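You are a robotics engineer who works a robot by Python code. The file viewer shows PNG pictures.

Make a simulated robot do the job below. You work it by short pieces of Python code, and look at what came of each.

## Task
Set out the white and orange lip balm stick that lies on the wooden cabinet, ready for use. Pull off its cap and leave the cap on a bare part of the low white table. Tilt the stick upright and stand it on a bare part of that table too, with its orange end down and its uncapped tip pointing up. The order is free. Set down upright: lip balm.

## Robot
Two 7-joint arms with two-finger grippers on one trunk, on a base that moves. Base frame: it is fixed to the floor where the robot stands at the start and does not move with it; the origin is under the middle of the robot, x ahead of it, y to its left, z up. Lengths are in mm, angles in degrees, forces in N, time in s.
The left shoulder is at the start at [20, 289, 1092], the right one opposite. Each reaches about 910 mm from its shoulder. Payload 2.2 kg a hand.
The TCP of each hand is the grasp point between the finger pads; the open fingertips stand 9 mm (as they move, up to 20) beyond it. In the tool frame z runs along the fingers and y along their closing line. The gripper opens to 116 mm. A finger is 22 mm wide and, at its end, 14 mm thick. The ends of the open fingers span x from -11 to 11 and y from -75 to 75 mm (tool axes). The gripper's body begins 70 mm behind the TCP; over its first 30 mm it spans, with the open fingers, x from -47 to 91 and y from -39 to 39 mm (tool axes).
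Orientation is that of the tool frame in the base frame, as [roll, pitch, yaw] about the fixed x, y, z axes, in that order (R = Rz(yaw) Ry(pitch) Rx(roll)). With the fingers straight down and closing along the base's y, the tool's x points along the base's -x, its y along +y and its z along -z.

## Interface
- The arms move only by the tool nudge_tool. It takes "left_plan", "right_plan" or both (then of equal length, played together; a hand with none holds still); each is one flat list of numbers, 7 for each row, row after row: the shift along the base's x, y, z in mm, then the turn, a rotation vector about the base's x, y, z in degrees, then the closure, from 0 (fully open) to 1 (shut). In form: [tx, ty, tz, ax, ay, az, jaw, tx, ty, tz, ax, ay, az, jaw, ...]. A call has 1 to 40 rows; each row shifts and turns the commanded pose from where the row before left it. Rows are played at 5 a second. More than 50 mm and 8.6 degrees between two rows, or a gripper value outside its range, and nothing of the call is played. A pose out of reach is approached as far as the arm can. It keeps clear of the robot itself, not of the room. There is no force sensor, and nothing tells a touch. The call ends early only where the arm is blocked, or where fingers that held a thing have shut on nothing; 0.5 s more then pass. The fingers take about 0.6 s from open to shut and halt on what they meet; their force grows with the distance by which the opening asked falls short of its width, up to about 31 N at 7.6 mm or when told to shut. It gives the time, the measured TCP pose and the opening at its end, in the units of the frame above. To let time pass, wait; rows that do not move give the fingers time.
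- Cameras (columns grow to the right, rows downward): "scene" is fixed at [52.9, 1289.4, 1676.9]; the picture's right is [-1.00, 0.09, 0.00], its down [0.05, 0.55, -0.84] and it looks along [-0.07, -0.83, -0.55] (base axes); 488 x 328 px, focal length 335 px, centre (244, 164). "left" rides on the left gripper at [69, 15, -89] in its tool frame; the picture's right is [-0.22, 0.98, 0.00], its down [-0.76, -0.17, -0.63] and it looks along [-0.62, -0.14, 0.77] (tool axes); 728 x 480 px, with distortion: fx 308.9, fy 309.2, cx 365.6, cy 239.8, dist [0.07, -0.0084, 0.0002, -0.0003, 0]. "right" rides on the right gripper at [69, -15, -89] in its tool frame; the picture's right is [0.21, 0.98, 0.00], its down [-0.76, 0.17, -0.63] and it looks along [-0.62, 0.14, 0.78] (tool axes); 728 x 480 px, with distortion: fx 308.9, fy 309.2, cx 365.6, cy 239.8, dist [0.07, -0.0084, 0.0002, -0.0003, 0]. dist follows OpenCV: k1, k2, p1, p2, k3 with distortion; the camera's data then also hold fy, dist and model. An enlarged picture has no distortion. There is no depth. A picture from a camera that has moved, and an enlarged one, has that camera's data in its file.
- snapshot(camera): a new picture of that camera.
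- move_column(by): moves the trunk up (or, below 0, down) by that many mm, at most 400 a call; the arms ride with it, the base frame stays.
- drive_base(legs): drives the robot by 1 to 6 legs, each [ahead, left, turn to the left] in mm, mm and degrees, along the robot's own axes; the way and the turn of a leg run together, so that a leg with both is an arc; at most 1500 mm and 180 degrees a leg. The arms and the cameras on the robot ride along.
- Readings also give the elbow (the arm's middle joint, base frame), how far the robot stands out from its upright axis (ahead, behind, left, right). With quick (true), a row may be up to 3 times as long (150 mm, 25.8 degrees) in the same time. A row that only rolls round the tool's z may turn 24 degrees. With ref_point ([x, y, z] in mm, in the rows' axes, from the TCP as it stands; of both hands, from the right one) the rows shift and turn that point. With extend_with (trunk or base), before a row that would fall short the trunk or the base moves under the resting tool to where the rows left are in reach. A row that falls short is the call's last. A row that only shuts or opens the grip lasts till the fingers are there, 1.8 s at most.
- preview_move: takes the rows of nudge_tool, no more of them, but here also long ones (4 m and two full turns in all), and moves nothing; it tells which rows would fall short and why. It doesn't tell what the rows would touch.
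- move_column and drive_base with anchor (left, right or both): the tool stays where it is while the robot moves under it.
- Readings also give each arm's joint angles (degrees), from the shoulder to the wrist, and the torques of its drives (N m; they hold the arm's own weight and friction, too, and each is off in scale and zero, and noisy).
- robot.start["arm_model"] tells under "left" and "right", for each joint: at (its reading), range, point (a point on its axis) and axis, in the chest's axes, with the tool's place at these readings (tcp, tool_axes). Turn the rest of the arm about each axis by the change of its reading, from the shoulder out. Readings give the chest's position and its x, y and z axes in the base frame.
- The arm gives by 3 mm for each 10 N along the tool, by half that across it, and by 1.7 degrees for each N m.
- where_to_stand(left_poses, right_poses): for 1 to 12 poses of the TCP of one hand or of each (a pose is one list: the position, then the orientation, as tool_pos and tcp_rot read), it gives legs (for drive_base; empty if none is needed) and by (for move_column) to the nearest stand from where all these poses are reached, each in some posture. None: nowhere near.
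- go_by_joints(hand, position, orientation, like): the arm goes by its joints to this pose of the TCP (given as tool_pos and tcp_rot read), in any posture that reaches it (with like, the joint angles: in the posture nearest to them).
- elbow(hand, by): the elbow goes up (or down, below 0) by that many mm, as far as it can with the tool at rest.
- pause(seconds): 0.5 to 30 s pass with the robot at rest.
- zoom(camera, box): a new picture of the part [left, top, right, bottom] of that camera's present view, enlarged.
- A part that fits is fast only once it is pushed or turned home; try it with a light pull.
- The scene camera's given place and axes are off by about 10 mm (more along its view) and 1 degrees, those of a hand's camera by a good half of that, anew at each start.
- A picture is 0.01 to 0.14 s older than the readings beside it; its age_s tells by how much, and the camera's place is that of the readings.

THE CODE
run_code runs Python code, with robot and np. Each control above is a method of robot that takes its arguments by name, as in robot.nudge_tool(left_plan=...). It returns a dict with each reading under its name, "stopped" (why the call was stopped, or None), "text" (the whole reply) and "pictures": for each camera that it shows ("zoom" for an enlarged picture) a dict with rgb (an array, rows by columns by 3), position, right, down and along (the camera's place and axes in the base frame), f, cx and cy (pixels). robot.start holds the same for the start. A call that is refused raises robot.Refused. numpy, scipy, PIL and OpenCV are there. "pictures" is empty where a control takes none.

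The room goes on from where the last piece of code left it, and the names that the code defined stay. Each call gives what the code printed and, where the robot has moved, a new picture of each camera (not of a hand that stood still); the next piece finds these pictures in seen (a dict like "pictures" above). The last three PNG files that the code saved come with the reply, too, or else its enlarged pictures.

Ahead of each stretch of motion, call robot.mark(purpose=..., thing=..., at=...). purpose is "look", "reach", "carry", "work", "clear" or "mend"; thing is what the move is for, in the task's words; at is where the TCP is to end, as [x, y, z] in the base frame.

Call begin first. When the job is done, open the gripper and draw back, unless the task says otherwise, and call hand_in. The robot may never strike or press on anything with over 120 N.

Request:
begin()

```text
The code runs in /workdir/runs/start0.
t: 0.0
left_tool_pos: [393.6, -78.6, 952.8]
left_tcp_rot: [179.9, 0.0, -179.9]
left_width: 114.4
left_joint angles: [110.5, -0.2, 80.3, 93.9, 110.0, 79.4, -89.4]
left_joint torques: [23.92, 3.24, 6.74, -4.0, 0.07, 0.17, -0.16]
left_elbow: [364.7, 255.3, 1215.1]
right_tool_pos: [409.4, -425.2, 889.5]
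right_tcp_rot: [179.9, 0.0, -180.0]
right_width: 114.0
right_joint angles: [149.3, 11.3, -15.7, 119.2, -2.9, -28.2, -16.6]
right_joint torques: [12.06, -3.74, 1.61, -5.03, 0.33, -0.09, -0.1]
right_elbow: [227.9, -370.4, 1381.8]
trunk travel left (down, up): [-235.0, 255.0]
robot x, y, heading: [1.0, 1.2, -0.3]
stands out: [465.0, 274.0, 345.0, 501.0]
chest position: [4.2, -2.5, 1091.1]
chest axes: [[1.0, 0.0, -0.0039], [0.0, 1.0, 0.0024], [0.0039, -0.0024, 1.0]]
at 0 s; pictures: scene, right, left
```

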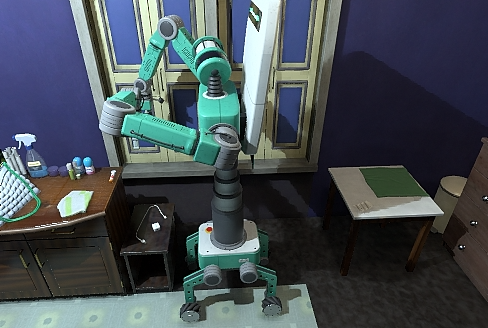

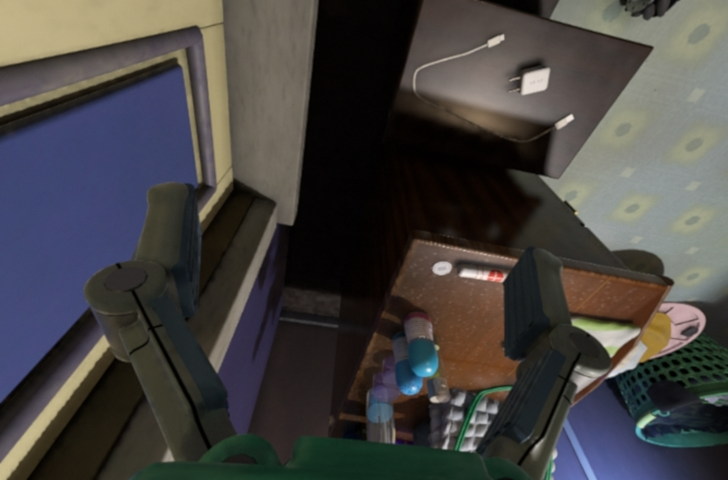

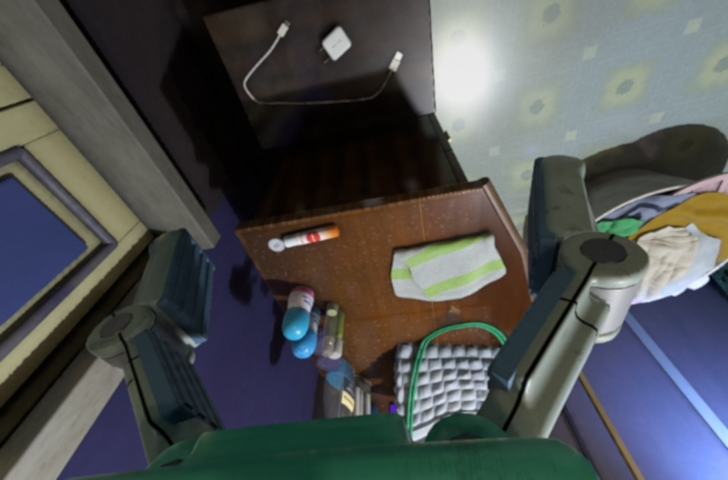

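```python
import json
from PIL import Image
S=robot.start
print(S.keys())
print(json.dumps(S['arm_model'],default=lambda x: x.tolist() if hasattr(x,'tolist') else str(x)))
for k,p in S['pictures'].items():
    print(k,{a:(b if a!='rgb' else b.shape) for a,b in p.items()})
z1=robot.zoom(camera='left',box=[255,205,355,271]);print(z1['text'])
z2=robot.zoom(camera='right',box=[420,235,530,308]);print(z2['text'])
z3=robot.zoom(camera='scene',box=[0,120,180,240]);print(z3['text'])
```

```text
dict_keys(['stopped', 'text', 't', 'left_tool_pos', 'left_tcp_rot', 'left_width', 'left_joint angles', 'left_joint torques', 'left_elbow', 'right_tool_pos', 'right_tcp_rot', 'right_width', 'right_joint angles', 'right_joint torques', 'right_elbow', 'trunk travel left (down, up)', 'robot x, y, heading', 'stands out', 'chest position', 'chest axes', 'pictures', 'arm_model'])
{"left": {"at": [110.55, -0.21, 80.31, 93.89, 109.98, 79.41, -89.44], "range": [[-66.0, 170.0], [-23.0, 147.0], [-147.0, 147.0], [2.0, 144.0], [-164.0, 164.0], [-115.0, 115.0], [-172.0, 172.0]], "point": [[15.7, 218.3, 0.6], [15.7, 291.2, 0.4], [117.8, 290.9, 39.1], [357.8, 259.4, 124.6], [386.3, 151.4, 116.0], [384.7, -73.3, 74.9], [385.1, -73.5, 19.9]], "axis": [[0.0, -1.0, 0.0024], [-0.3547, 0.0022, 0.935], [-0.935, 0.0028, -0.3547], [0.3502, 0.1661, -0.9218], [0.0072, 0.9836, 0.18], [0.9999, -0.0088, 0.0076], [-0.0076, 0.0039, 1.0]], "slides": [false, false, false, false, false, false, false], "tcp": [386.2, -74.1, -132.7], "tool_axes": [[-1.0, -0.0011, -0.0076], [-0.0011, 1.0, -0.0039], [0.0076, -0.0039, -1.0]]}, "right": {"at": [149.32, 11.32, -15.73, 119.19, -2.95, -28.16, -16.64], "range": [[-66.0, 170.0], [-23.0, 147.0], [-147.0, 147.0], [2.0, 144.0], [-164.0, 164.0], [-115.0, 115.0], [-172.0, 172.0]], "point":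 [[15.7, -213.0, 1.6], [15.7, -286.0, 1.8], [70.0, -307.2, 94.1], [221.7, -365.0, 293.0], [296.8, -389.3, 213.5], [401.6, -420.9, 12.9], [401.9, -421.1, -42.1]], "axis": [[0.0, -1.0, 0.0024], [0.862, -0.0012, -0.5069], [0.497, -0.1942, 0.8457], [0.3295, 0.9439, 0.0231], [0.4584, -0.1385, -0.8779], [-0.2866, -0.958, 0.0015], [0.0071, -0.0037, -1.0]], "slides": [false, false, false, false, false, false, false], "tcp": [403.0, -421.7, -194.7], "tool_axes": [[-1.0, 0.0003, -0.0071], [0.0003, 1.0, -0.0037], [0.0071, -0.0037, -1.0]]}}
scene {'position': array([  52.9, 1289.4, 1676.9]), 'right': array([-0.996 ,  0.0893,  0.    ]), 'down': array([ 0.0489,  0.5454, -0.8368]), 'along': array([-0.0748, -0.8334, -0.5476]), 'f': 334.7, 'cx': 244.0, 'cy': 164.0, 'age_s': 0.098, 'rgb': (328, 488, 3)}
right {'position': array([ 339.9, -442.5,  979.4]), 'right': array([-2.135e-01,  9.770e-01,  9.000e-04]), 'down': array([0.757 , 0.1648, 0.6323]), 'along': array([ 0.6176,  0.1357, -0.7747]), 'f': 308.9, 'cx': 365.6, 'cy': 239.8, 'fy': 309.2, 'dist': array([ 0.07  , -0.0084,  0.0002, -0.0003,  0.    ]), 'model': 'radial', 'age_s': 0.121, 'rgb': (480, 728, 3)}
left {'position': array([ 324.6,  -63.9, 1041.6]), 'right': array([2.133e-01, 9.770e-01, 8.000e-04]), 'down': array([ 0.7579, -0.1659,  0.631 ]), 'along': array([ 0.6166, -0.134 , -0.7758]), 'f': 308.9, 'cx': 365.6, 'cy': 239.8, 'fy': 309.2, 'dist': array([ 0.07  , -0.0084,  0.0002, -0.0003,  0.    ]), 'model': 'radial', 'age_s': 0.118, 'rgb': (480, 728, 3)}
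7.27 times; it has an f, cx and cy of its own
6.60 times; it has an f, cx and cy of its own
2.71 times; it has an f, cx and cy of its own
at 0 s; pictures: 002_zoom.png, 003_zoom.png, 004_zoom.png
```

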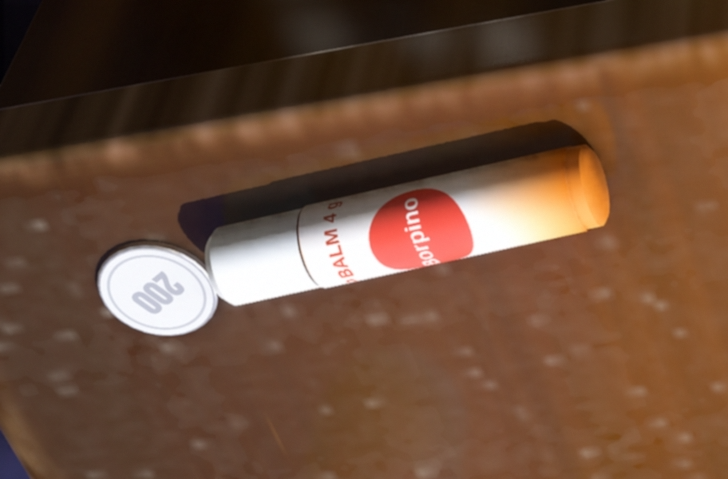

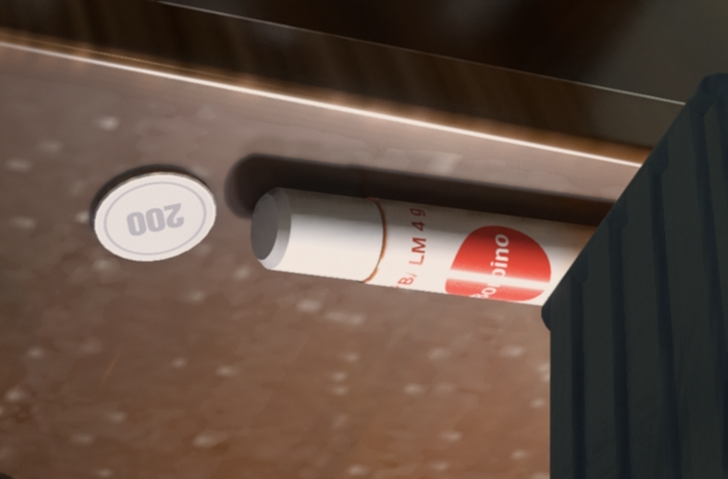

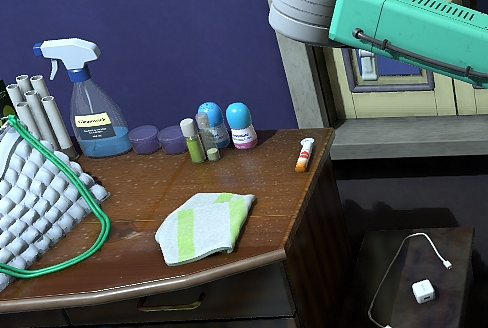

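```python
import cv2
from scipy.spatial.transform import Rotation as Rot
np.set_printoptions(precision=1,suppress=True,linewidth=150)
def ray(p,u,v):
    if 'dist' in p and p['dist'] is not None and np.any(p['dist']):
        K=np.array([[p['f'],0,p['cx']],[0,p.get('fy',p['f']),p['cy']],[0,0,1.]])
        x,y=cv2.undistortPoints(np.array([[[u,v]]],float),K,np.array(p['dist'],float)).ravel()
    else:
        x=(u-p['cx'])/p['f'];y=(v-p['cy'])/p.get('fy',p['f'])
    d=x*p['right']+y*p['down']+p['along']
    return np.array(p['position'],float),d/np.linalg.norm(d)
def tri(*rs):
    A=np.zeros((3,3));b=np.zeros(3)
    for o,d in rs:
        M=np.eye(3)-np.outer(d,d);A+=M;b+=M@o
    X=np.linalg.solve(A,b)
    return X,[round(float(np.linalg.norm(np.cross(X-o,d))),1) for o,d in rs]
def onz(p,u,v,z):
    o,d=ray(p,u,v);return o+d*(z-o[2])/d[2]
def proj(p,X):
    d=np.array(X,float)-p['position'];x=d@p['right']/(d@p['along']);y=d@p['down']/(d@p['along'])
    if 'dist' in p and np.any(p['dist']):
        k1,k2,p1,p2,k3=p['dist'];r=x*x+y*y;s=1+k1*r+k2*r*r
        x,y=x*s+2*p1*x*y+p2*(r+2*x*x),y*s+p1*(r+2*y*y)+2*p2*x*y
    return np.array([p['cx']+p['f']*x,p['cy']+p.get('fy',p['f'])*y])
L=z1['pictures']['zoom'];R=z2['pictures']['zoom'];C=z3['pictures']['zoom']
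print({a:(b if a!='rgb' else b.shape) for a,b in L.items()})
print('coin',tri(ray(L,158,290),ray(R,155,217)))
print('cap end',tri(ray(L,219,266),ray(R,264,228)))
print('seam',tri(ray(L,314,246),ray(R,373,240)))
print('red',tri(ray(L,412,204),ray(R,503,240)))
print('orange end', tri(ray(L,594,186),ray(C,300,169)))
print('cap end', tri(ray(L,219,266),ray(R,264,228),ray(C,307,143)))
z4=robot.zoom(camera='scene',box=[310,150,488,290]);print(z4['text'])
z5=robot.zoom(camera='scene',box=[100,150,340,328]);print(z5['text'])
```

```text
{'position': array([ 324.6,  -63.9, 1041.6]), 'right': array([0.2, 1. , 0. ]), 'down': array([ 0.8, -0.2,  0.6]), 'along': array([ 0.6, -0.1, -0.8]), 'f': 2245.6, 'cx': 800.8, 'cy': 252.6, 'age_s': 0.118, 'rgb': (479, 728, 3)}
coin (array([ 611.5, -271.6,  664.1]), [5.4, 5.4])
cap end (array([ 602.8, -252.2,  671.5]), [5.6, 5.6])
seam (array([ 600.3, -229.4,  673.1]), [5.3, 5.3])
red (array([ 592.4, -204.6,  675.4]), [5.4, 5.4])
orange end (array([ 616.7, -174.8,  642.5]), [2.9, 2.9])
cap end (array([ 614.4, -249.6,  659. ]), [11.2, 6.6, 7.0])
2.34 times; it has an f, cx and cy of its own
1.84 times; it has an f, cx and cy of its own
at 0 s; pictures: 005_zoom.png, 006_zoom.png
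```

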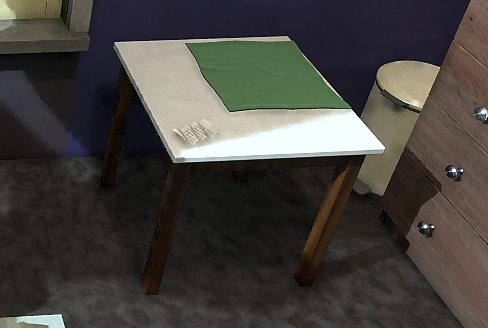

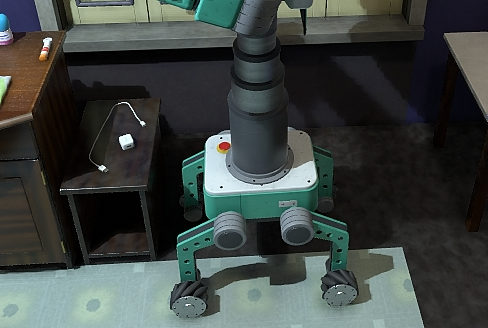

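```python
T=z4['pictures']['zoom'];B=z5['pictures']['zoom']
print('leg FL',onz(T,151,294,0),'leg FR',onz(T,304,286,0),'leg BL',onz(T,106,187,0))
for z in (430,460,490,520):
    print(z,[onz(T,*q,z) for q in [(174,158),(385,148),(289,37),(114,42)]])
print('side table feet',onz(B,85,265,0),onz(B,156,260,0))
for z in (300,350,400):
    print(z,[onz(B,*q,z) for q in [(60,192),(146,187),(160,98),(84,100)]])
print('wheels',onz(B,190,318,0),onz(B,340,307,0))
sc=S['pictures']['scene']
for z in (640,660):
    print('cab',z,[onz(C,*q,z) for q in [(333,129),(286,252),(150,289)]])
l=S['pictures']['left'];r=S['pictures']['right']
print('cab corner back',tri(ray(l,236,230),ray(r,415,234),ray(C,334,129)))
print('cab corner front',tri(ray(l,488,179),ray(r,672,282),ray(C,286,254)))
print('charger',tri(ray(l,335,42),ray(r,535,80),ray(C,424,290)))
print('sill corner',tri(ray(l,215,247),ray(r,294,225)))
print('coin',tri(ray(L,158,290),ray(R,155,217),ray(C,307,140)))
print('blue ball',tri(ray(l,295,326),ray(r,423,358),ray(C,238,113)))
```

```text
leg FL [-670.9   21.2    0. ] leg FR [-1078.     32.3     0. ] leg BL [-668.  -369.5    0. ]
430 [array([-668.9,  -22.9,  430. ]), array([-1180.,   -12.,   430.]), array([-1184.8,  -490.4,   430. ]), array([-675. , -510.2,  430. ])]
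460 [array([-651.6,    8.7,  460. ]), array([-1150.4,    19.3,   460. ]), array([-1155. ,  -447.6,   460. ]), array([-657.4, -466.9,  460. ])]
490 [array([-634.2,   40.3,  490. ]), array([-1120.7,    50.6,   490. ]), array([-1125.3,  -404.7,   490. ]), array([-639.9, -423.6,  490. ])]
520 [array([-616.8,   71.8,  520. ]), array([-1091.1,    81.9,   520. ]), array([-1095.5,  -361.9,   520. ]), array([-622.4, -380.3,  520. ])]
side table feet [576.5  37.2   0. ] [357.7  38.7   0. ]
300 [array([599.5,   8.1, 300. ]), array([354.1,  11.1, 300. ]), array([ 347.2, -391.5,  300. ]), array([ 607. , -404.1,  300. ])]
350 [array([579.7,  54.6, 350. ]), array([343.2,  57.6, 350. ]), array([ 336.5, -330.5,  350. ]), array([ 586.9, -342.6,  350. ])]
400 [array([559.8, 101.1, 400. ]), array([332.2, 104. , 400. ]), array([ 325.8, -269.4,  400. ]), array([ 566.7, -281.1,  400. ])]
wheels [242.9 242.8   0. ] [-192.8  247.7    0. ]
cab 640 [array([ 587.4, -317.6,  640. ]), array([587. ,  62.4, 640. ]), array([784.2, 135.1, 640. ])]
cab 660 [array([ 577.1, -286.6,  660. ]), array([576.7,  86.1, 660. ]), array([770.1, 157.3, 660. ])]
cab corner back (array([ 581.7, -323.1,  642.4]), [9.1, 4.2, 6.8])
cab corner front (array([581.4,  67.5, 642.6]), [10.7, 8.3, 4.2])
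charger (array([ 408.1, -126.4,  364.2]), [15.4, 6.2, 10.9])
sill corner (array([ 710.5, -500. ,  497.8]), [5.3, 5.3])
coin (array([ 621.7, -269.8,  652.6]), [9.9, 6.4, 6.0])
blue ball (array([ 739.9, -269.7,  724.8]), [7.6, 6.4, 5.7])
at 0 s; pictures: none, as the robot has not moved
```

```python
def Rm(rpy): return Rot.from_euler('xyz',rpy,degrees=True).as_matrix()
def rpy(Rr): return Rot.from_matrix(Rr).as_euler('xyz',degrees=True)
def frame(z,x):
    z=np.array(z,float);z/=np.linalg.norm(z);x=np.array(x,float);x-=z*(x@z);x/=np.linalg.norm(x)
    return np.c_[x,np.cross(z,x),z]
def pose(st,h): return np.array(st[h+'_tool_pos'],float),Rm(st[h+'_tcp_rot'])
def row(p0,R0,p1,R1,j): return list(np.array(p1)-p0)+list(Rot.from_matrix(R1@R0.T).as_rotvec(degrees=True))+[j]
p0,R0=pose(S,'right')
Rg=frame([0,1,-1],[0,1,1])
pv=robot.preview_move(right_plan=[float(v) for v in row(p0,R0,[600,-215,770],Rg,0.6)+row(np.array([600,-215,770.]),Rg,[610,-205,675],Rg,0.6)])
print(pv)
a=robot.zoom(camera='right',box=[440,220,640,380])
b=robot.zoom(camera='right',box=[70,170,270,350])
c=robot.zoom(camera='scene',box=[70,0,310,200])
```

```text
{'stopped': None, 'text': 'every row is in reach', 'every row is in reach': '', 'pictures': {}}
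at 0 s; pictures: scene, 008_zoom.png, 009_zoom.png, 010_zoom.png
```

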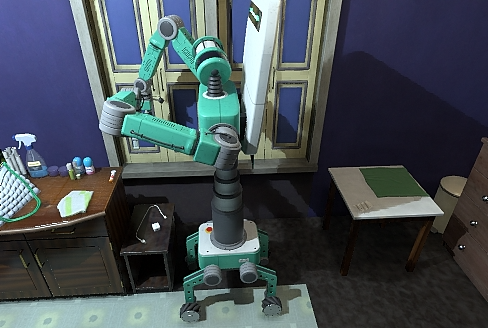

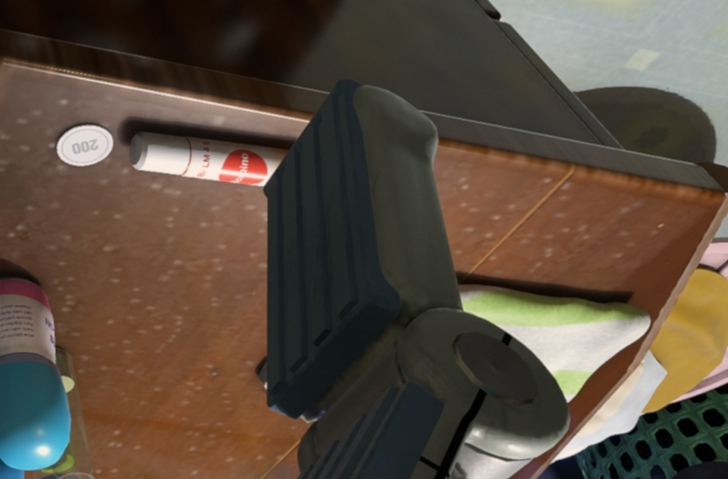

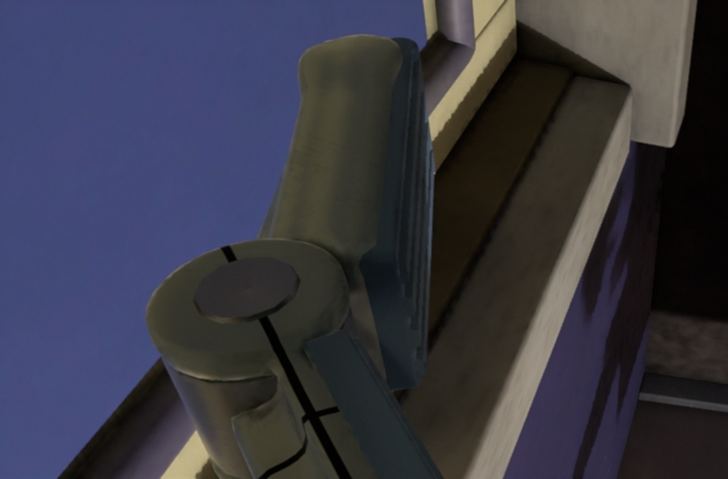

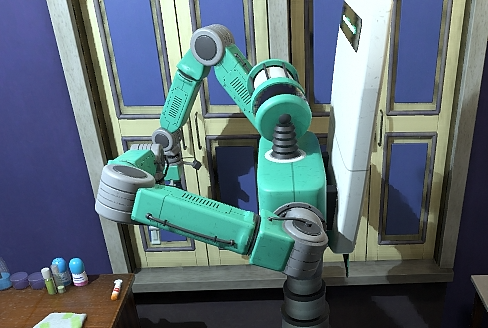

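```python
from scipy.optimize import least_squares
A=a['pictures']['zoom']
pr,Rr=pose(S,'right')
def on_tool_plane(p,u,v,pt,Rt,ax,val):
    o,d=ray(p,u,v);o=Rt.T@(o-pt);d=Rt.T@d
    return o+d*(val-o[ax])/d[ax]
for q in [(338,81),(265,190),(268,402),(368,292)]:
    print(q,on_tool_plane(A,*q,pr,Rr,1,57))
print('frame corner',tri(ray(l,153,233),ray(r,234,180)))
print('panel corner',tri(ray(l,117,243),ray(r,217,190)))
AM=S['arm_model']
def fk(h,q,allp=False):
    m=AM[h];Rr=np.eye(3);t=np.zeros(3);pts=[]
    for i in range(7):
        p=np.array(m['point'][i]);ax=np.array(m['axis'][i]);ax=ax/np.linalg.norm(ax)
        pts.append(Rr@p+t)
        Ri=Rot.from_rotvec(ax*np.radians(q[i]-m['at'][i])).as_matrix()
        t=t+Rr@(p-Ri@p);Rr=Rr@Ri
    P=Rr@np.array(m['tcp'])+t;Rt=Rr@np.array(m['tool_axes']).T
    return (P,Rt,pts) if allp else (P,Rt)
def ik(h,q0,P,Rt,w=0.05):
    rg=np.array(AM[h]['range'])
    def f(q):
        p,r_=fk(h,q)
        return np.r_[p-P,3*Rot.from_matrix(r_@Rt.T).as_rotvec(degrees=True),w*(q-q0)]
    s=least_squares(f,np.clip(q0,rg[:,0]+2.1,rg[:,1]-2.1),bounds=(rg[:,0]+2,rg[:,1]-2))
    return s.x,np.linalg.norm(s.fun[:6])
def track(h,q,P1,R1,n=10):
    P0,R0=fk(h,q);rv=Rot.from_matrix(R1@R0.T).as_rotvec()
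    for s in np.linspace(0,1,n+1)[1:]:
        q,e=ik(h,np.array(q),P0+s*(P1-P0),Rot.from_rotvec(rv*s).as_matrix()@R0)
    pts=fk(h,q,True)[2]
    print(h,'q',q,'err',round(e,1),'elbow',pts[3],'wrist',pts[5])
    return q
ch=np.array(S['chest position'])
q=np.array(AM['right']['at'])
q=track('right',q,np.array([590,-215,780])-ch,Rg)
q=track('right',q,np.array([610,-215,675])-ch,Rg)
q=track('right',q,np.array([590,-215,780])-ch,Rg)
def side(az,tilt):
    a=np.radians(az);t=np.radians(tilt)
    return frame([np.cos(a)*np.cos(t),np.sin(a)*np.cos(t),-np.sin(t)],[0,0,-1])
q1=track('right',q,np.array([500,-100,850])-ch,side(80,45))
for az in (80,60,45,20):
    q1=track('right',q1,np.array([500,0,-380]),side(az,45))
ql=np.array(AM['left']['at'])
for az in (-45,-70,-90):
    ql=track('left',ql,np.array([500,0,-330]),side(az,55))
```

```text
(338, 81) [ 8.9 57.  -2. ]
(265, 190) [-10.2  57.   -2.8]
(268, 402) [-25.2  57.  -25.3]
(368, 292) [ -2.3  57.  -25.3]
frame corner (array([ 643.8, -608.1,  493.5]), [1.3, 1.3])
panel corner (array([ 605.1, -600.7,  581.8]), [5.6, 5.6])
right q [108.9  11.7   4.4  73.6  46.9 -54.5  46.3] err 0.0 elbow [ 363.2 -356.9   89.4] wrist [ 585.9 -359.3 -164.3]
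right q [ 90.7   9.9   6.   53.4  47.5 -57.2  47. ] err 0.0 elbow [ 375.3 -345.6  -23.2] wrist [ 605.9 -359.3 -269.3]
right q [108.9  11.6   4.4  73.6  46.9 -54.5  46.3] err 0.0 elbow [ 363.3 -356.8   89.4] wrist [ 585.9 -359.3 -164.3]
right q [114.7  31.2  39.6 107.1 -12.6 -14.7 -76.5] err 0.0 elbow [ 317.5 -457.4  115.9] wrist [ 470.4 -242.   -94.3]
right q [ 92.7  16.5  45.6  91.3 -13.5  -5.5 -79.1] err 0.0 elbow [ 371.7 -368.    -2. ] wrist [ 474.6 -144.6 -233.2]
right q [ 96.   12.9  40.9  99.8  -2.6  17.3 -70.9] err 0.0 elbow [ 375.5 -347.4   17.5] wrist [ 426.7 -127.1 -233.2]
right q [ 96.5   9.5  40.6 103.5   7.1  32.8 -66.2] err 0.0 elbow [ 378.4 -325.8   20.5] wrist [ 396.2 -103.8 -233.2]
right q [ 94.3   3.4  44.4 104.1  23.6  55.3 -58.2] err 0.0 elbow [ 381.  -285.5    8.1] wrist [ 362.1  -50.2 -233.2]
left q [  93.2   17.5   59.6  104.6   48.3   39.8 -113. ] err 0.0 elbow [371.3 374.8   5.7] wrist [ 415.9   84.1 -159.9]
left q [ 103.7   12.2   44.5   98.6   83.3   12.6 -157.8] err 0.1 elbow [370.8 347.1  65.3] wrist [ 459.1  111.8 -159.9]
left q [ 116.   -13.5   12.9   90.3   65.1  -30.5 -131.7] err 0.0 elbow [345.2 199.5 128.9] wrist [ 500.   119.  -159.9]
at 0 s; pictures: none, as the robot has not moved
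```

```python
from scipy.spatial.transform import Slerp
ST=S
JAW={'left':0.0,'right':0.0}
VIEWS={'left':[(S['pictures']['left'],)+pose(S,'left')],'right':[(S['pictures']['right'],)+pose(S,'right')]}
def ease(n):
    if n<=2: return np.linspace(0,1,n+1)
    w=np.ones(n);w[0]=w[-1]=0.45
    if n>5: w[0]=w[-1]=0.3;w[1]=w[-2]=0.7
    return np.r_[0,np.cumsum(w)/w.sum()]
def nrows(d,a,vs,va):
    n=1
    while np.diff(ease(n)).max()*max(d/vs,a/va)>1: n+=1
    return n
def plan(tg,vs=40,va=7.5,n=None):
    # tg: hand -> (P,R,jaw)
    if n is None:
        n=max(nrows(np.linalg.norm(np.array(t[0])-pose(ST,h)[0]),np.degrees(Rot.from_matrix(t[1]@pose(ST,h)[1].T).magnitude()),vs,va) for h,t in tg.items())
    s=ease(n);out={}
    for h,(P,Rt,j) in tg.items():
        p0,R0=pose(ST,h);rv=Rot.from_matrix(Rt@R0.T).as_rotvec(degrees=True);dp=np.array(P,float)-p0
        j=JAW[h] if j is None else j
        rows=[]
        for i in range(n):
            ds=s[i+1]-s[i];rows+=list(dp*ds)+list(rv*ds)+[min(1,max(0,JAW[h]+(j-JAW[h])*s[i+1]))]
        out[h+'_plan']=[float(v) for v in rows]
    return out
def play(pl,**kw):
    global ST
    ST=robot.nudge_tool(**pl,**kw)
    for k,v in pl.items(): JAW[k[:-5]]=v[-1]
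    print(ST['text'])
    return ST
def go(tg,**kw): return play(plan(tg,**kw))
def view(h):
    s=robot.snapshot(camera=h);p=s['pictures'][h]
    VIEWS[h].append((p,)+pose(ST,h));return p
# keep enlarged start views for calibration
ZV={'right':[],'left':[]}
def zview(h,box):
    p=robot.zoom(camera=h,box=[int(v) for v in box])['pictures']['zoom']
    ZV[h].append((p,)+pose(ST,h));return p
zr0=zview('right',[370,215,550,395]);zr0b=zview('right',[400,10,660,190])
zl0=zview('left',[225,165,525,365])
R1=Rot.from_euler('x',10,degrees=True).as_matrix()@Rot.from_euler('z',62,degrees=True).as_matrix()@pose(S,'right')[1]
robot.mark(purpose='reach',thing='lip balm stick',at=[610,-215,678])
go({'right':([535,-315,815],R1,0.4)})
v=view('right')
```

```text
t: 3.2
left_tool_pos: [393.9, -78.5, 952.4]
left_tcp_rot: [179.9, -0.1, -179.9]
left_width: 114.4
left_joint angles: [110.5, -0.2, 80.3, 93.9, 110.0, 79.4, -89.4]
left_joint torques: [23.74, 2.81, 6.73, -4.13, 0.07, 0.16, -0.17]
left_elbow: [364.7, 255.3, 1215.1]
right_tool_pos: [537.2, -315.9, 816.7]
right_tcp_rot: [175.2, 9.0, -118.3]
right_width: 69.1
right_joint angles: [127.0, 21.0, 11.8, 95.1, -21.0, -35.5, -54.0]
right_joint torques: [17.59, -2.09, 5.21, -4.83, 0.42, 0.01, -0.07]
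right_elbow: [312.4, -411.3, 1273.7]
right joints allow a turn about the tool's z of: [280.0, -140.0]
trunk travel left (down, up): [-235.0, 255.0]
robot x, y, heading: [1.0, 1.2, -0.3]
stands out: [587.0, 274.0, 345.0, 487.0]
chest position: [4.9, -1.7, 1090.8]
chest axes: [[1.0, 0.0, -0.0045], [0.0, 1.0, 0.0023], [0.0045, -0.0023, 1.0]]
at 3 s; pictures: scene, right, 012_zoom.png, 013_zoom.png, 014_zoom.png
```

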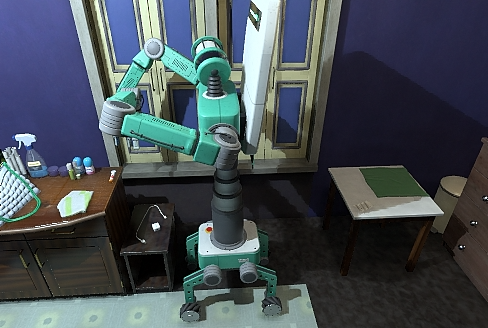

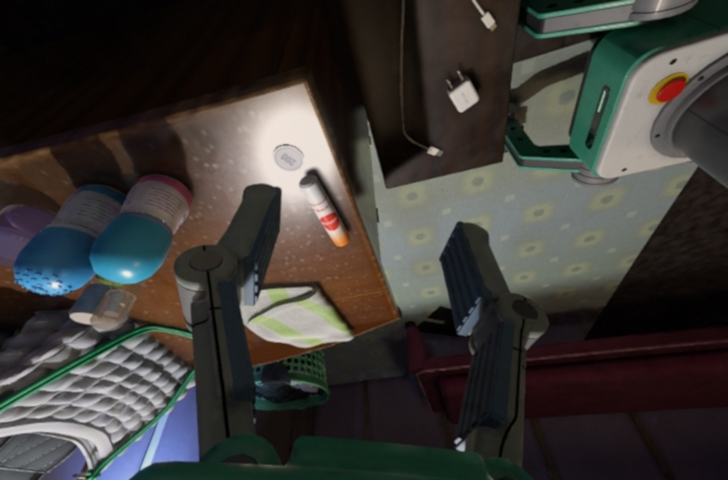

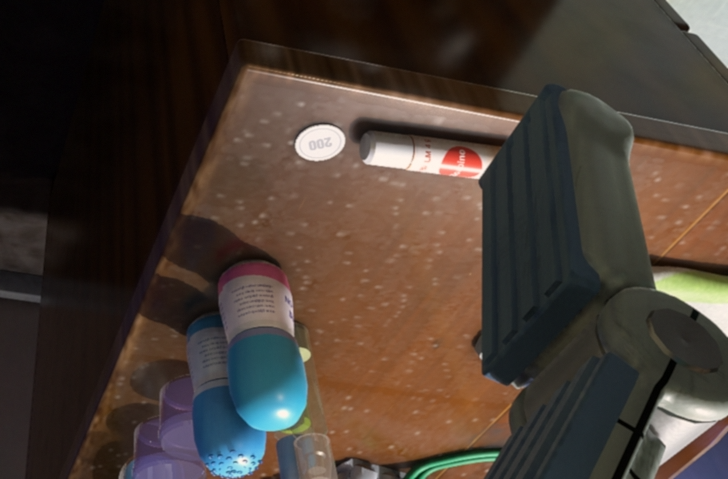

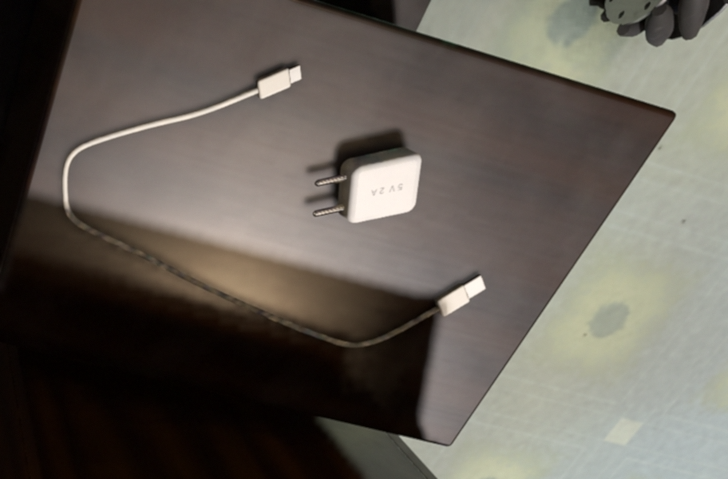

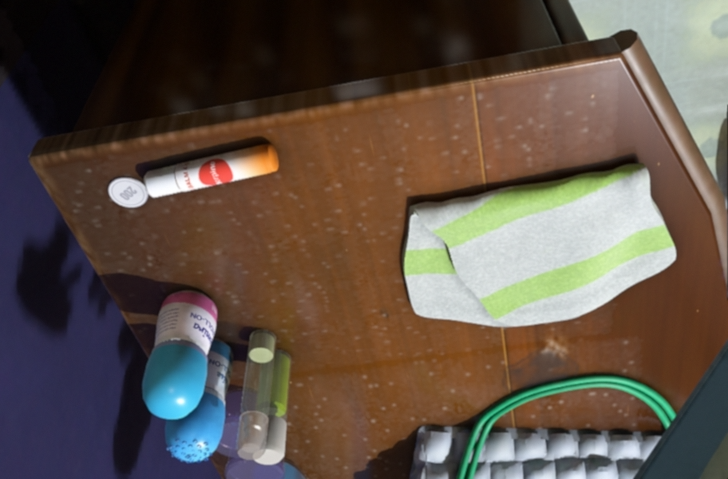

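```python
zr1=zview('right',[215,125,415,257]);zr1b=zview('right',[330,0,630,198]);zr1c=zview('right',[170,160,560,417])
```

```text
at 3 s; pictures: 018_zoom.png, 019_zoom.png, 020_zoom.png
```

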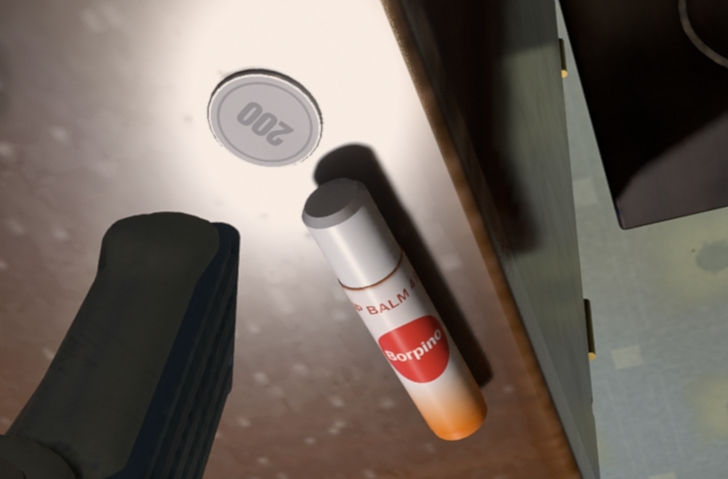

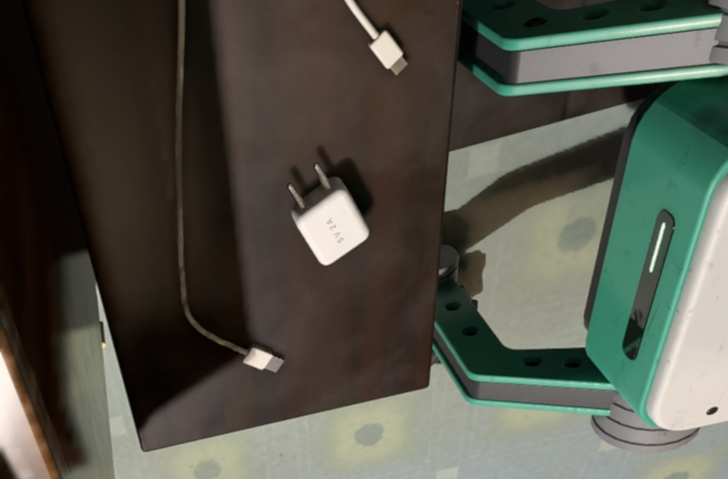

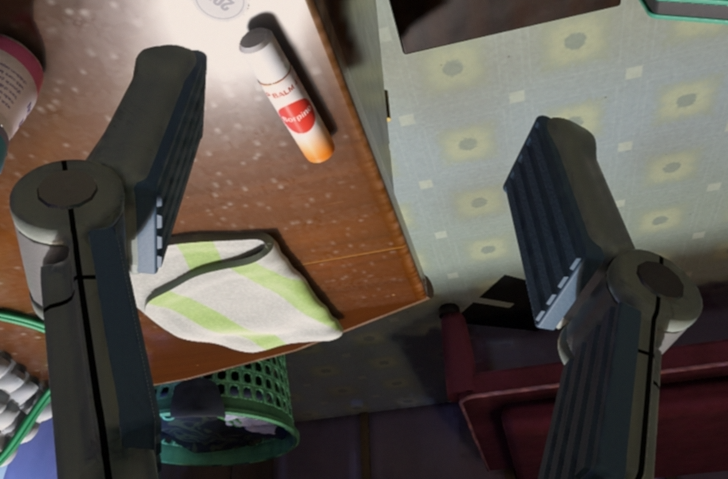

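```python
print('coin',tri(ray(R,155,217),ray(zr1,265,121)))
cE=tri(ray(R,264,228),ray(zr1,331,198));print('cap end',cE)
print('i dot',tri(ray(R,496,270),ray(zr1,420,341)))
print('charger',tri(ray(zr0b,387,191),ray(zr1b,335,230)))
print('corner',tri(ray(zr0b,675,114),ray(zr1b,428,386)),tri(ray(zr0b,451,444),ray(zr1b,143,451)))
print('orange',onz(zr1,460,420,cE[0][2]))
pr,Rr=pose(ST,'right')
for q in [(537,117),(503,186),(535,322),(577,258)]:
    print(q,on_tool_plane(zr1c,*q,pr,Rr,1,34.5))
for q in [(206,53),(203,131),(160,268),(162,198)]:
    print(q,on_tool_plane(zr1c,*q,pr,Rr,1,-34.5))
print('sofa foot',onz(zr1c,449,308,0),'rug',onz(v,588,337,0),onz(v,697,168,0))
```

```text
coin (array([ 600.6, -278.8,  686.5]), [3.3, 3.3])
cap end (array([ 592.6, -261. ,  693.9]), [3.1, 3.1])
i dot (array([ 587.6, -217.5,  699.9]), [1.5, 1.5])
charger (array([ 407.2, -142.1,  421.7]), [3.9, 3.9])
corner (array([334.8,  17.5, 397.5]), [4.1, 4.1]) (array([560.2,  11.6, 401.9]), [3.0, 3.0])
orange [ 590.6 -178.3  693.9]
(537, 117) [ 9.1 34.5  4. ]
(503, 186) [-9.6 34.5  3.8]
(535, 322) [-11.1  34.5 -29.5]
(577, 258) [  5.8  34.5 -29.1]
(206, 53) [ -6.7 -34.5  30.1]
(203, 131) [-31.6 -34.5  32.1]
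(160, 268) [-36.3 -34.5  -9.5]
(162, 198) [-16.8 -34.5  -8. ]
sofa foot [ 688.9 1498.1    0. ] rug [-479.7 2125.6    0. ] [-465.8  606.5    0. ]
at 3 s; pictures: none, as the robot has not moved
```

```python
Bz=b['pictures']['zoom']
P_r0=pose(S,'right');P_l0=pose(S,'left');P_r1=pose(ST,'right')
def fix(p,cam,ps,cal):
    c=cal[cam];q=dict(p)
    Rt=np.eye(3) if cam=='scene' else ps[1]
    dR=Rt@Rot.from_rotvec(np.radians(c[3:6])).as_matrix()@Rt.T
    q['position']=p['position']+Rt@c[:3]
    for k in ('right','down','along'): q[k]=dR@p[k]
    return q
OBS={}  # name -> list of (pic,cam,pose,u,v,sigma)
def ob(name,p,cam,ps,u,v,sg=1.5): OBS.setdefault(name,[]).append((p,cam,ps,u,v,sg))
ob('coin',R,'right',P_r0,155,217);ob('coin',zr1,'right',P_r1,265,121);ob('coin',L,'left',P_l0,158,290)
ob('capend',R,'right',P_r0,264,228);ob('capend',zr1,'right',P_r1,331,198)
ob('chg',zr0b,'right',P_r0,387,191);ob('chg',zr1b,'right',P_r1,335,230);ob('chg',l,'left',P_l0,337,43);ob('chg',C,'scene',None,424,287)
ob('st1',zr0b,'right',P_r0,675,114);ob('st1',zr1b,'right',P_r1,428,386);ob('st1',B,'scene',None,146,187)
ob('st2',zr0b,'right',P_r0,451,444);ob('st2',zr1b,'right',P_r1,143,451);ob('st2',B,'scene',None,60,191);ob('st2',l,'left',P_l0,434,113)
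ob('usb1',zr0b,'right',P_r0,301,72);ob('usb1',zr1b,'right',P_r1,402,70);ob('usb1',C,'scene',None,449,268,2)
ob('usb2',zr0b,'right',P_r0,483,281);ob('usb2',zr1b,'right',P_r1,279,367);ob('usb2',l,'left',P_l0,400,52)
ob('rug1',zr0b,'right',P_r0,608,320,2.5)
ob('cabc',zr0,'right',P_r0,245,66,3);ob('cabc',v,'right',P_r1,304,83,1.5)
ob('towel',zl0,'left',P_l0,645,165,3);ob('towel',zr1c,'right',P_r1,342,336,3);ob('towel',C,'scene',None,231,252,2)
ob('towel2',zl0,'left',P_l0,411,206,3);ob('towel2',zr1c,'right',P_r1,269,242,3);ob('towel2',C,'scene',None,255,195,2)
ob('oend',L,'left',P_l0,594,186,3);ob('oend',C,'scene',None,300,169)
ob('Ltr',L,'left',P_l0,326,253,3);ob('Ltr',R,'right',P_r0,413,254,3);ob('Ltr',zr1,'right',P_r1,393,301,2)
OBS={k:o for k,o in OBS.items() if len(o)>1}
# finger points: (pic,pose,u,v,sx,sy,key)
FO=[(zr1c,P_r1,537,117,1,1,'t69'),(zr1c,P_r1,503,186,-1,1,'t69'),(zr1c,P_r1,206,53,1,-1,'t69'),(zr1c,P_r1,203,131,-1,-1,'t69'),
(zr1c,P_r1,535,322,-1,1,'b69'),(zr1c,P_r1,577,258,1,1,'b69'),(zr1c,P_r1,160,268,-1,-1,'b69'),(zr1c,P_r1,162,198,1,-1,'b69'),
(zr1c,P_r1,660,279,1,1,'p69'),(zr1c,P_r1,67,187,1,-1,'p69'),
(A,P_r0,338,81,1,1,'t114'),(A,P_r0,265,190,-1,1,'t114'),(Bz,P_r0,416,41,1,-1,'t114'),(Bz,P_r0,435,170,-1,-1,'t114'),
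(A,P_r0,487,367,1,1,'p114'),(Bz,P_r0,246,289,1,-1,'p114')]
FO=[('right',)+f for f in FO]
FK={'t69':([10.5,34.5,16],[1,0.5,3]),'b69':([10,34.5,-20],[2,0.7,10]),'p69':([13,48,-25],[5,10,10]),'t114':([10.5,60,8.5],[1,3,1]),'p114':([13,60,-35],[5,10,10])}
CAL={k:np.zeros(6) for k in('right','left','scene')}
def ba():
    global CAL,PTS,FP
    names=list(OBS);fk_=list(FK);cams=['right','left','scene']
    x0=np.r_[np.concatenate([CAL[c] for c in cams]),np.concatenate([tri(*[ray(fix(o[0],o[1],o[2],CAL),o[3],o[4]) for o in OBS[n]])[0] for n in names]),np.concatenate([FK[k][0] for k in fk_])]
    def un(x):
        return {c:x[6*i:6*i+6] for i,c in enumerate(cams)},{n:x[18+3*i:21+3*i] for i,n in enumerate(names)},{k:x[18+3*len(names)+3*i:21+3*len(names)+3*i] for i,k in enumerate(fk_)}
    def f(x):
        cal,pts,fp=un(x);res=[]
        for c in cams: res+=list(cal[c]/(np.array([12,12,12,1,1,1]) if c=='scene' else np.array([5,5,5,.6,.6,.6])))
        for n in names:
            for p,c,ps,u,v_,sg in OBS[n]:
                res+=list((proj(fix(p,c,ps,cal),pts[n])-[u,v_])/np.hypot(sg,p['f']*0.0015))
        for c,p,ps,u,v_,sx,sy,k in FO:
            res+=list((proj(fix(p,c,ps,cal),ps[0]+ps[1]@(fp[k]*[sx,sy,1]))-[u,v_])/(p['f']*0.004))
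        for k in fk_: res+=list((fp[k]-FK[k][0])/FK[k][1])
        return np.array(res)
    s=least_squares(f,x0,loss='soft_l1');CAL,PTS,FP=un(s.x)
    sd=un(np.sqrt(np.diag(np.linalg.inv(s.jac.T@s.jac))))
    print('rms',np.sqrt(np.mean(s.fun**2)),'max',np.abs(s.fun).max())
    for d,e in zip((CAL,PTS,FP),sd):
        for k in d: print(k,np.round(d[k],2).tolist(),e[k])
ba()
```

```text
rms 1.1223261109367317 max 8.001120602519197
right [6.71, -5.17, 1.61, -0.42, 0.15, -0.76] [1.2 0.4 1.7 0.2 0.2 0.2]
left [-0.08, -0.14, -2.05, 0.03, -0.1, -0.13] [3.8 3.9 2.9 0.3 0.4 0.4]
scene [-2.67, -8.32, -0.56, -0.78, 0.68, -0.08] [11.6 14.5 11.1  0.4  0.6  0.5]
coin [607.65, -270.25, 664.37] [1.5 1.5 2.8]
capend [598.83, -250.91, 672.17] [1.5 1.8 2.9]
chg [396.77, -133.41, 396.34] [1.3 2.1 5.5]
st1 [319.02, 33.32, 371.18] [1.9 4.1 6.4]
st2 [556.01, 32.71, 372.3] [2.2 3.7 6.2]
usb1 [351.98, -210.32, 377.66] [1.4 1.4 5.5]
usb2 [436.47, -23.71, 376.06] [1.5 3.5 6.6]
cabc [573.15, -319.97, 656.12] [2.1 2.5 5.4]
towel [646.9, 61.32, 677.15] [3.1 4.2 4.4]
towel2 [653.24, -88.92, 673.95] [3.1 3.2 3.6]
oend [588.67, -163.96, 680.33] [5.4 2.9 7.6]
Ltr [593.04, -222.82, 680.84] [1.3 1.7 2.5]
t69 [10.3, 35.2, 15.49] [0.4 0.6 1.1]
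b69 [8.73, 33.93, -23.77] [0.4 0.5 1.1]
p69 [12.33, 45.35, -28.42] [1.1 1.  1.5]
t114 [10.89, 65.65, 8.51] [0.4 1.6 0.9]
p114 [-0.42, 71.12, -27.01] [1.3 1.6 1.4]
at 3 s; pictures: none, as the robot has not moved
```

```python
go({'right':([597,-210,752],Rg,0.62)})
P_r2=pose(ST,'right');v2=view('right')
c_=proj(fix(v2,'right',P_r2,CAL),[600,-222,672]);print(c_)
zr2=zview('right',[c_[0]-150,c_[1]-110,c_[0]+150,c_[1]+110])
zr2b=zview('right',[428,100,728,400])
```

```text
t: 8.2
left_tool_pos: [393.9, -78.5, 952.3]
left_tcp_rot: [179.9, -0.1, -179.9]
left_width: 114.4
left_joint angles: [110.6, -0.3, 80.3, 93.9, 110.0, 79.4, -89.3]
left_joint torques: [23.84, 2.69, 6.75, -4.19, 0.08, 0.16, -0.16]
left_elbow: [361.2, 255.2, 1213.7]
right_tool_pos: [594.4, -210.1, 753.0]
right_tcp_rot: [-179.4, -45.2, 89.3]
right_width: 43.1
right_joint angles: [105.8, 14.2, 9.9, 71.8, 41.2, -51.0, 49.0]
right_joint torques: [20.47, 1.21, 4.6, -5.08, 0.86, -0.58, -0.14]
right_elbow: [368.8, -372.9, 1158.0]
right joints allow a turn about the tool's z of: [130.0, -270.0]
trunk travel left (down, up): [-235.0, 255.0]
robot x, y, heading: [1.0, 1.2, -0.3]
stands out: [653.0, 274.0, 345.0, 439.0]
chest position: [5.3, -1.4, 1090.8]
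chest axes: [[1.0, 0.0, -0.0049], [0.0, 1.0, 0.002], [0.0049, -0.002, 1.0]]
[354.8 281.7]
at 8 s; pictures: scene, right, 023_zoom.png, 024_zoom.png
```

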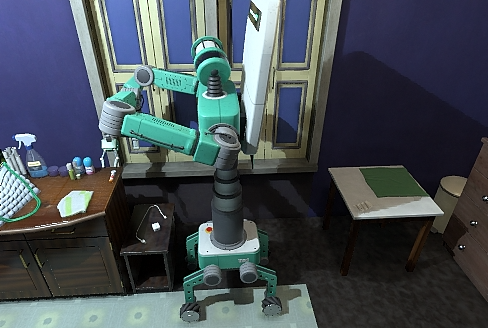

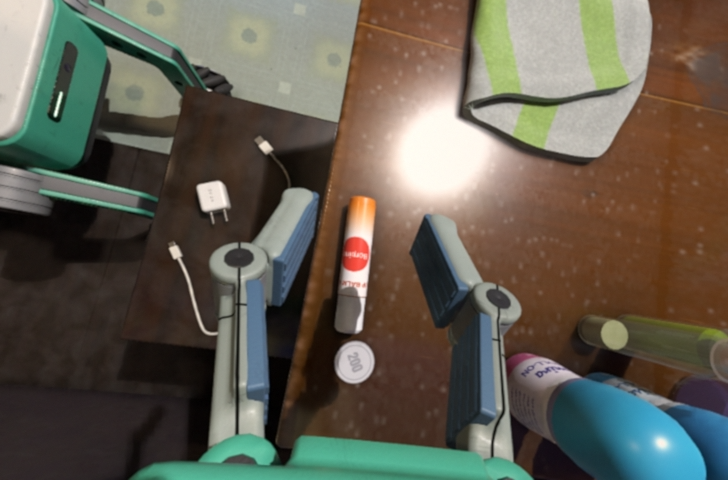

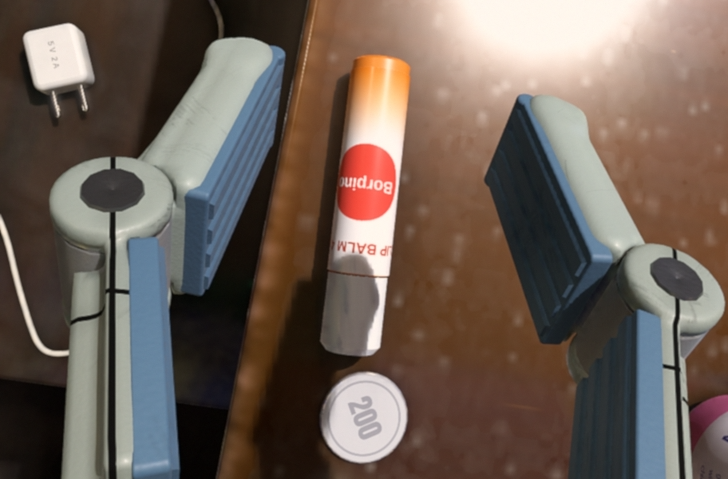

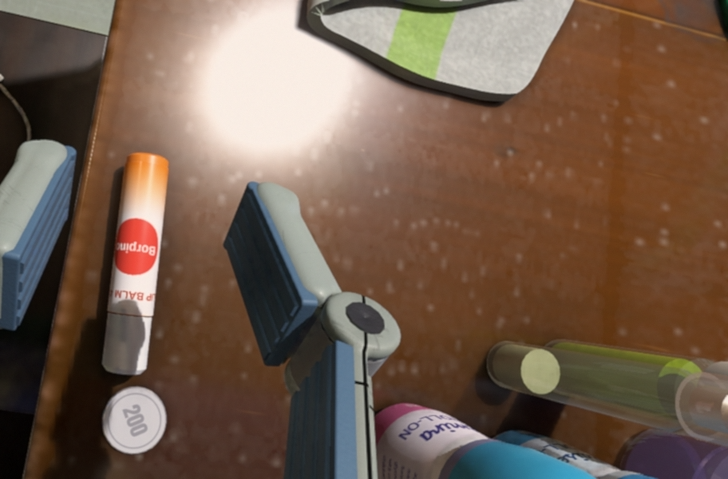

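```python
zr2c=zview('right',[110,70,350,270]);zr2d=zview('right',[270,180,450,390])
ob('coin',zr2,'right',P_r2,364,418);ob('chg',zr2,'right',P_r2,53,55);ob('Ltr',zr2,'right',P_r2,353,248,2);ob('capend',zr2,'right',P_r2,350,352,3)
ob('st1',v2,'right',P_r2,186,86,1);ob('usb1',v2,'right',P_r2,171,242,1);ob('usb2',v2,'right',P_r2,256,138,1)
ob('cabc',v2,'right',P_r2,279,446,3)
FO+=[('right',)+f for f in [(zr2,P_r2,519,97,1,1,'t43'),(zr2,P_r2,485,179,-1,1,'t43'),(zr2,P_r2,284,50,1,-1,'t43'),(zr2,P_r2,275,140,-1,-1,'t43'),(zr2,P_r2,676,279,1,1,'p43'),(zr2,P_r2,112,190,1,-1,'p43')]]
FK['t43']=([10.5,21.6,18],[1,0.5,3]);FK['p43']=([13,33,-25],[5,10,10])
ba()
for n in OBS:
    print(n,[ (c[0],np.round((proj(fix(p,c,ps,CAL),PTS[n])-[u,v_])/p['f']*1000).tolist()) for p,c,ps,u,v_,sg in OBS[n]])
for c,p,ps,u,v_,sx,sy,k in FO: print(k,sx,sy,(proj(fix(p,c,ps,CAL),ps[0]+ps[1]@(FP[k]*[sx,sy,1]))-[u,v_])/p['f']*1000)
```

```text
rms 1.232231163480352 max 7.575093729973506
right [9.5, -2.86, -2.4, 0.19, 0.38, 0.04] [0.9 0.4 1.  0.1 0.1 0.1]
left [1.59, 0.87, -4.94, -0.02, -0.22, 0.22] [4.1 3.9 2.9 0.3 0.4 0.4]
scene [-2.17, 1.31, 8.51, -0.45, 0.49, -0.29] [11.5 11.1 13.6  0.4  0.5  0.5]
coin [608.47, -273.75, 663.57] [0.6 0.7 1.7]
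capend [600.08, -253.86, 671.05] [0.6 0.8 1.9]
chg [397.69, -131.86, 384.92] [1.1 1.5 3.9]
st1 [320.63, 39.34, 357.43] [1.6 2.8 4.3]
st2 [562.2, 34.88, 359.5] [1.5 3.1 4.7]
usb1 [350.35, -209.08, 364.58] [1.3 1.2 4.2]
usb2 [439.38, -21.62, 364.24] [1.1 2.6 4.7]
cabc [570.47, -326.44, 662.74] [1.2 1.2 2.9]
towel [653.36, 63.24, 672.97] [2.7 3.7 4.3]
towel2 [657.96, -89.52, 671.2] [3.  2.7 3.4]
oend [595.13, -167.32, 672.45] [5.1 2.5 7.2]
Ltr [595.32, -224.32, 678.84] [0.6 0.9 1.8]
t69 [10.62, 35.83, 15.89] [0.5 0.6 1.2]
b69 [9.01, 34.45, -25.04] [0.4 0.5 1. ]
p69 [16.44, 44.23, -33.24] [1.5 1.  1.7]
t114 [11.28, 68.1, 8.67] [0.3 0.9 0.9]
p114 [1.13, 71.96, -29.51] [1.6 1.4 1.5]
t43 [11.03, 23.0, 21.08] [0.4 0.5 1.1]
p43 [8.97, 43.16, -20.4] [1.6 0.9 1.8]
coin [('r', [0.0, 2.0]), ('r', [1.0, -2.0]), ('l', [-2.0, -0.0]), ('r', [2.0, -1.0])]
capend [('r', [1.0, 2.0]), ('r', [0.0, -2.0]), ('r', [0.0, -1.0])]
chg [('r', [-0.0, -1.0]), ('r', [-2.0, 1.0]), ('l', [-2.0, 1.0]), ('s', [-1.0, 1.0]), ('r', [-1.0, -0.0])]
st1 [('r', [-0.0, 0.0]), ('r', [-3.0, -1.0]), ('s', [3.0, -0.0]), ('r', [-2.0, -1.0])]
st2 [('r', [-1.0, 1.0]), ('r', [1.0, 0.0]), ('s', [0.0, -0.0]), ('l', [1.0, -3.0])]
usb1 [('r', [1.0, 0.0]), ('r', [-2.0, -0.0]), ('s', [3.0, 1.0]), ('r', [-2.0, 1.0])]
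usb2 [('r', [0.0, 0.0]), ('r', [-0.0, -2.0]), ('l', [-1.0, 2.0]), ('r', [-0.0, -2.0])]
cabc [('r', [3.0, 7.0]), ('r', [2.0, -6.0]), ('r', [5.0, -1.0])]
towel [('l', [2.0, 1.0]), ('r', [1.0, -8.0]), ('s', [-0.0, -2.0])]
towel2 [('l', [-0.0, 4.0]), ('r', [5.0, -2.0]), ('s', [-1.0, 1.0])]
oend [('l', [-0.0, -0.0]), ('s', [-1.0, -0.0])]
Ltr [('l', [3.0, -1.0]), ('r', [1.0, 5.0]), ('r', [-0.0, -1.0]), ('r', [-1.0, 2.0])]
t69 1 1 [-17.   -2.7]
t69 -1 1 [-15.3  -3.7]
t69 1 -1 [-2.1  3.5]
t69 -1 -1 [-4.4  5.4]
b69 -1 1 [-14.   -2.8]
b69 1 1 [-17.1   2.4]
b69 -1 -1 [-4.2  2.8]
b69 1 -1 [-8.  -2.8]
p69 1 1 [-0.4 -1.4]
p69 1 -1 [-0.6  1.1]
t114 1 1 [30.3  0.6]
t114 -1 1 [23.2  0.4]
t114 1 -1 [7.4 0.7]
t114 -1 -1 [ 5.1 -0.9]
p114 1 1 [ 1.3 -1.8]
p114 1 -1 [0.6 1.6]
t43 1 1 [ 2.  -1.5]
t43 -1 1 [ 2.7 -2.4]
t43 1 -1 [9.4 4.1]
t43 -1 -1 [3.3 2.6]
p43 1 1 [ 0.8 -1. ]
p43 1 -1 [0.5 1. ]
at 8 s; pictures: 026_zoom.png, 027_zoom.png
```

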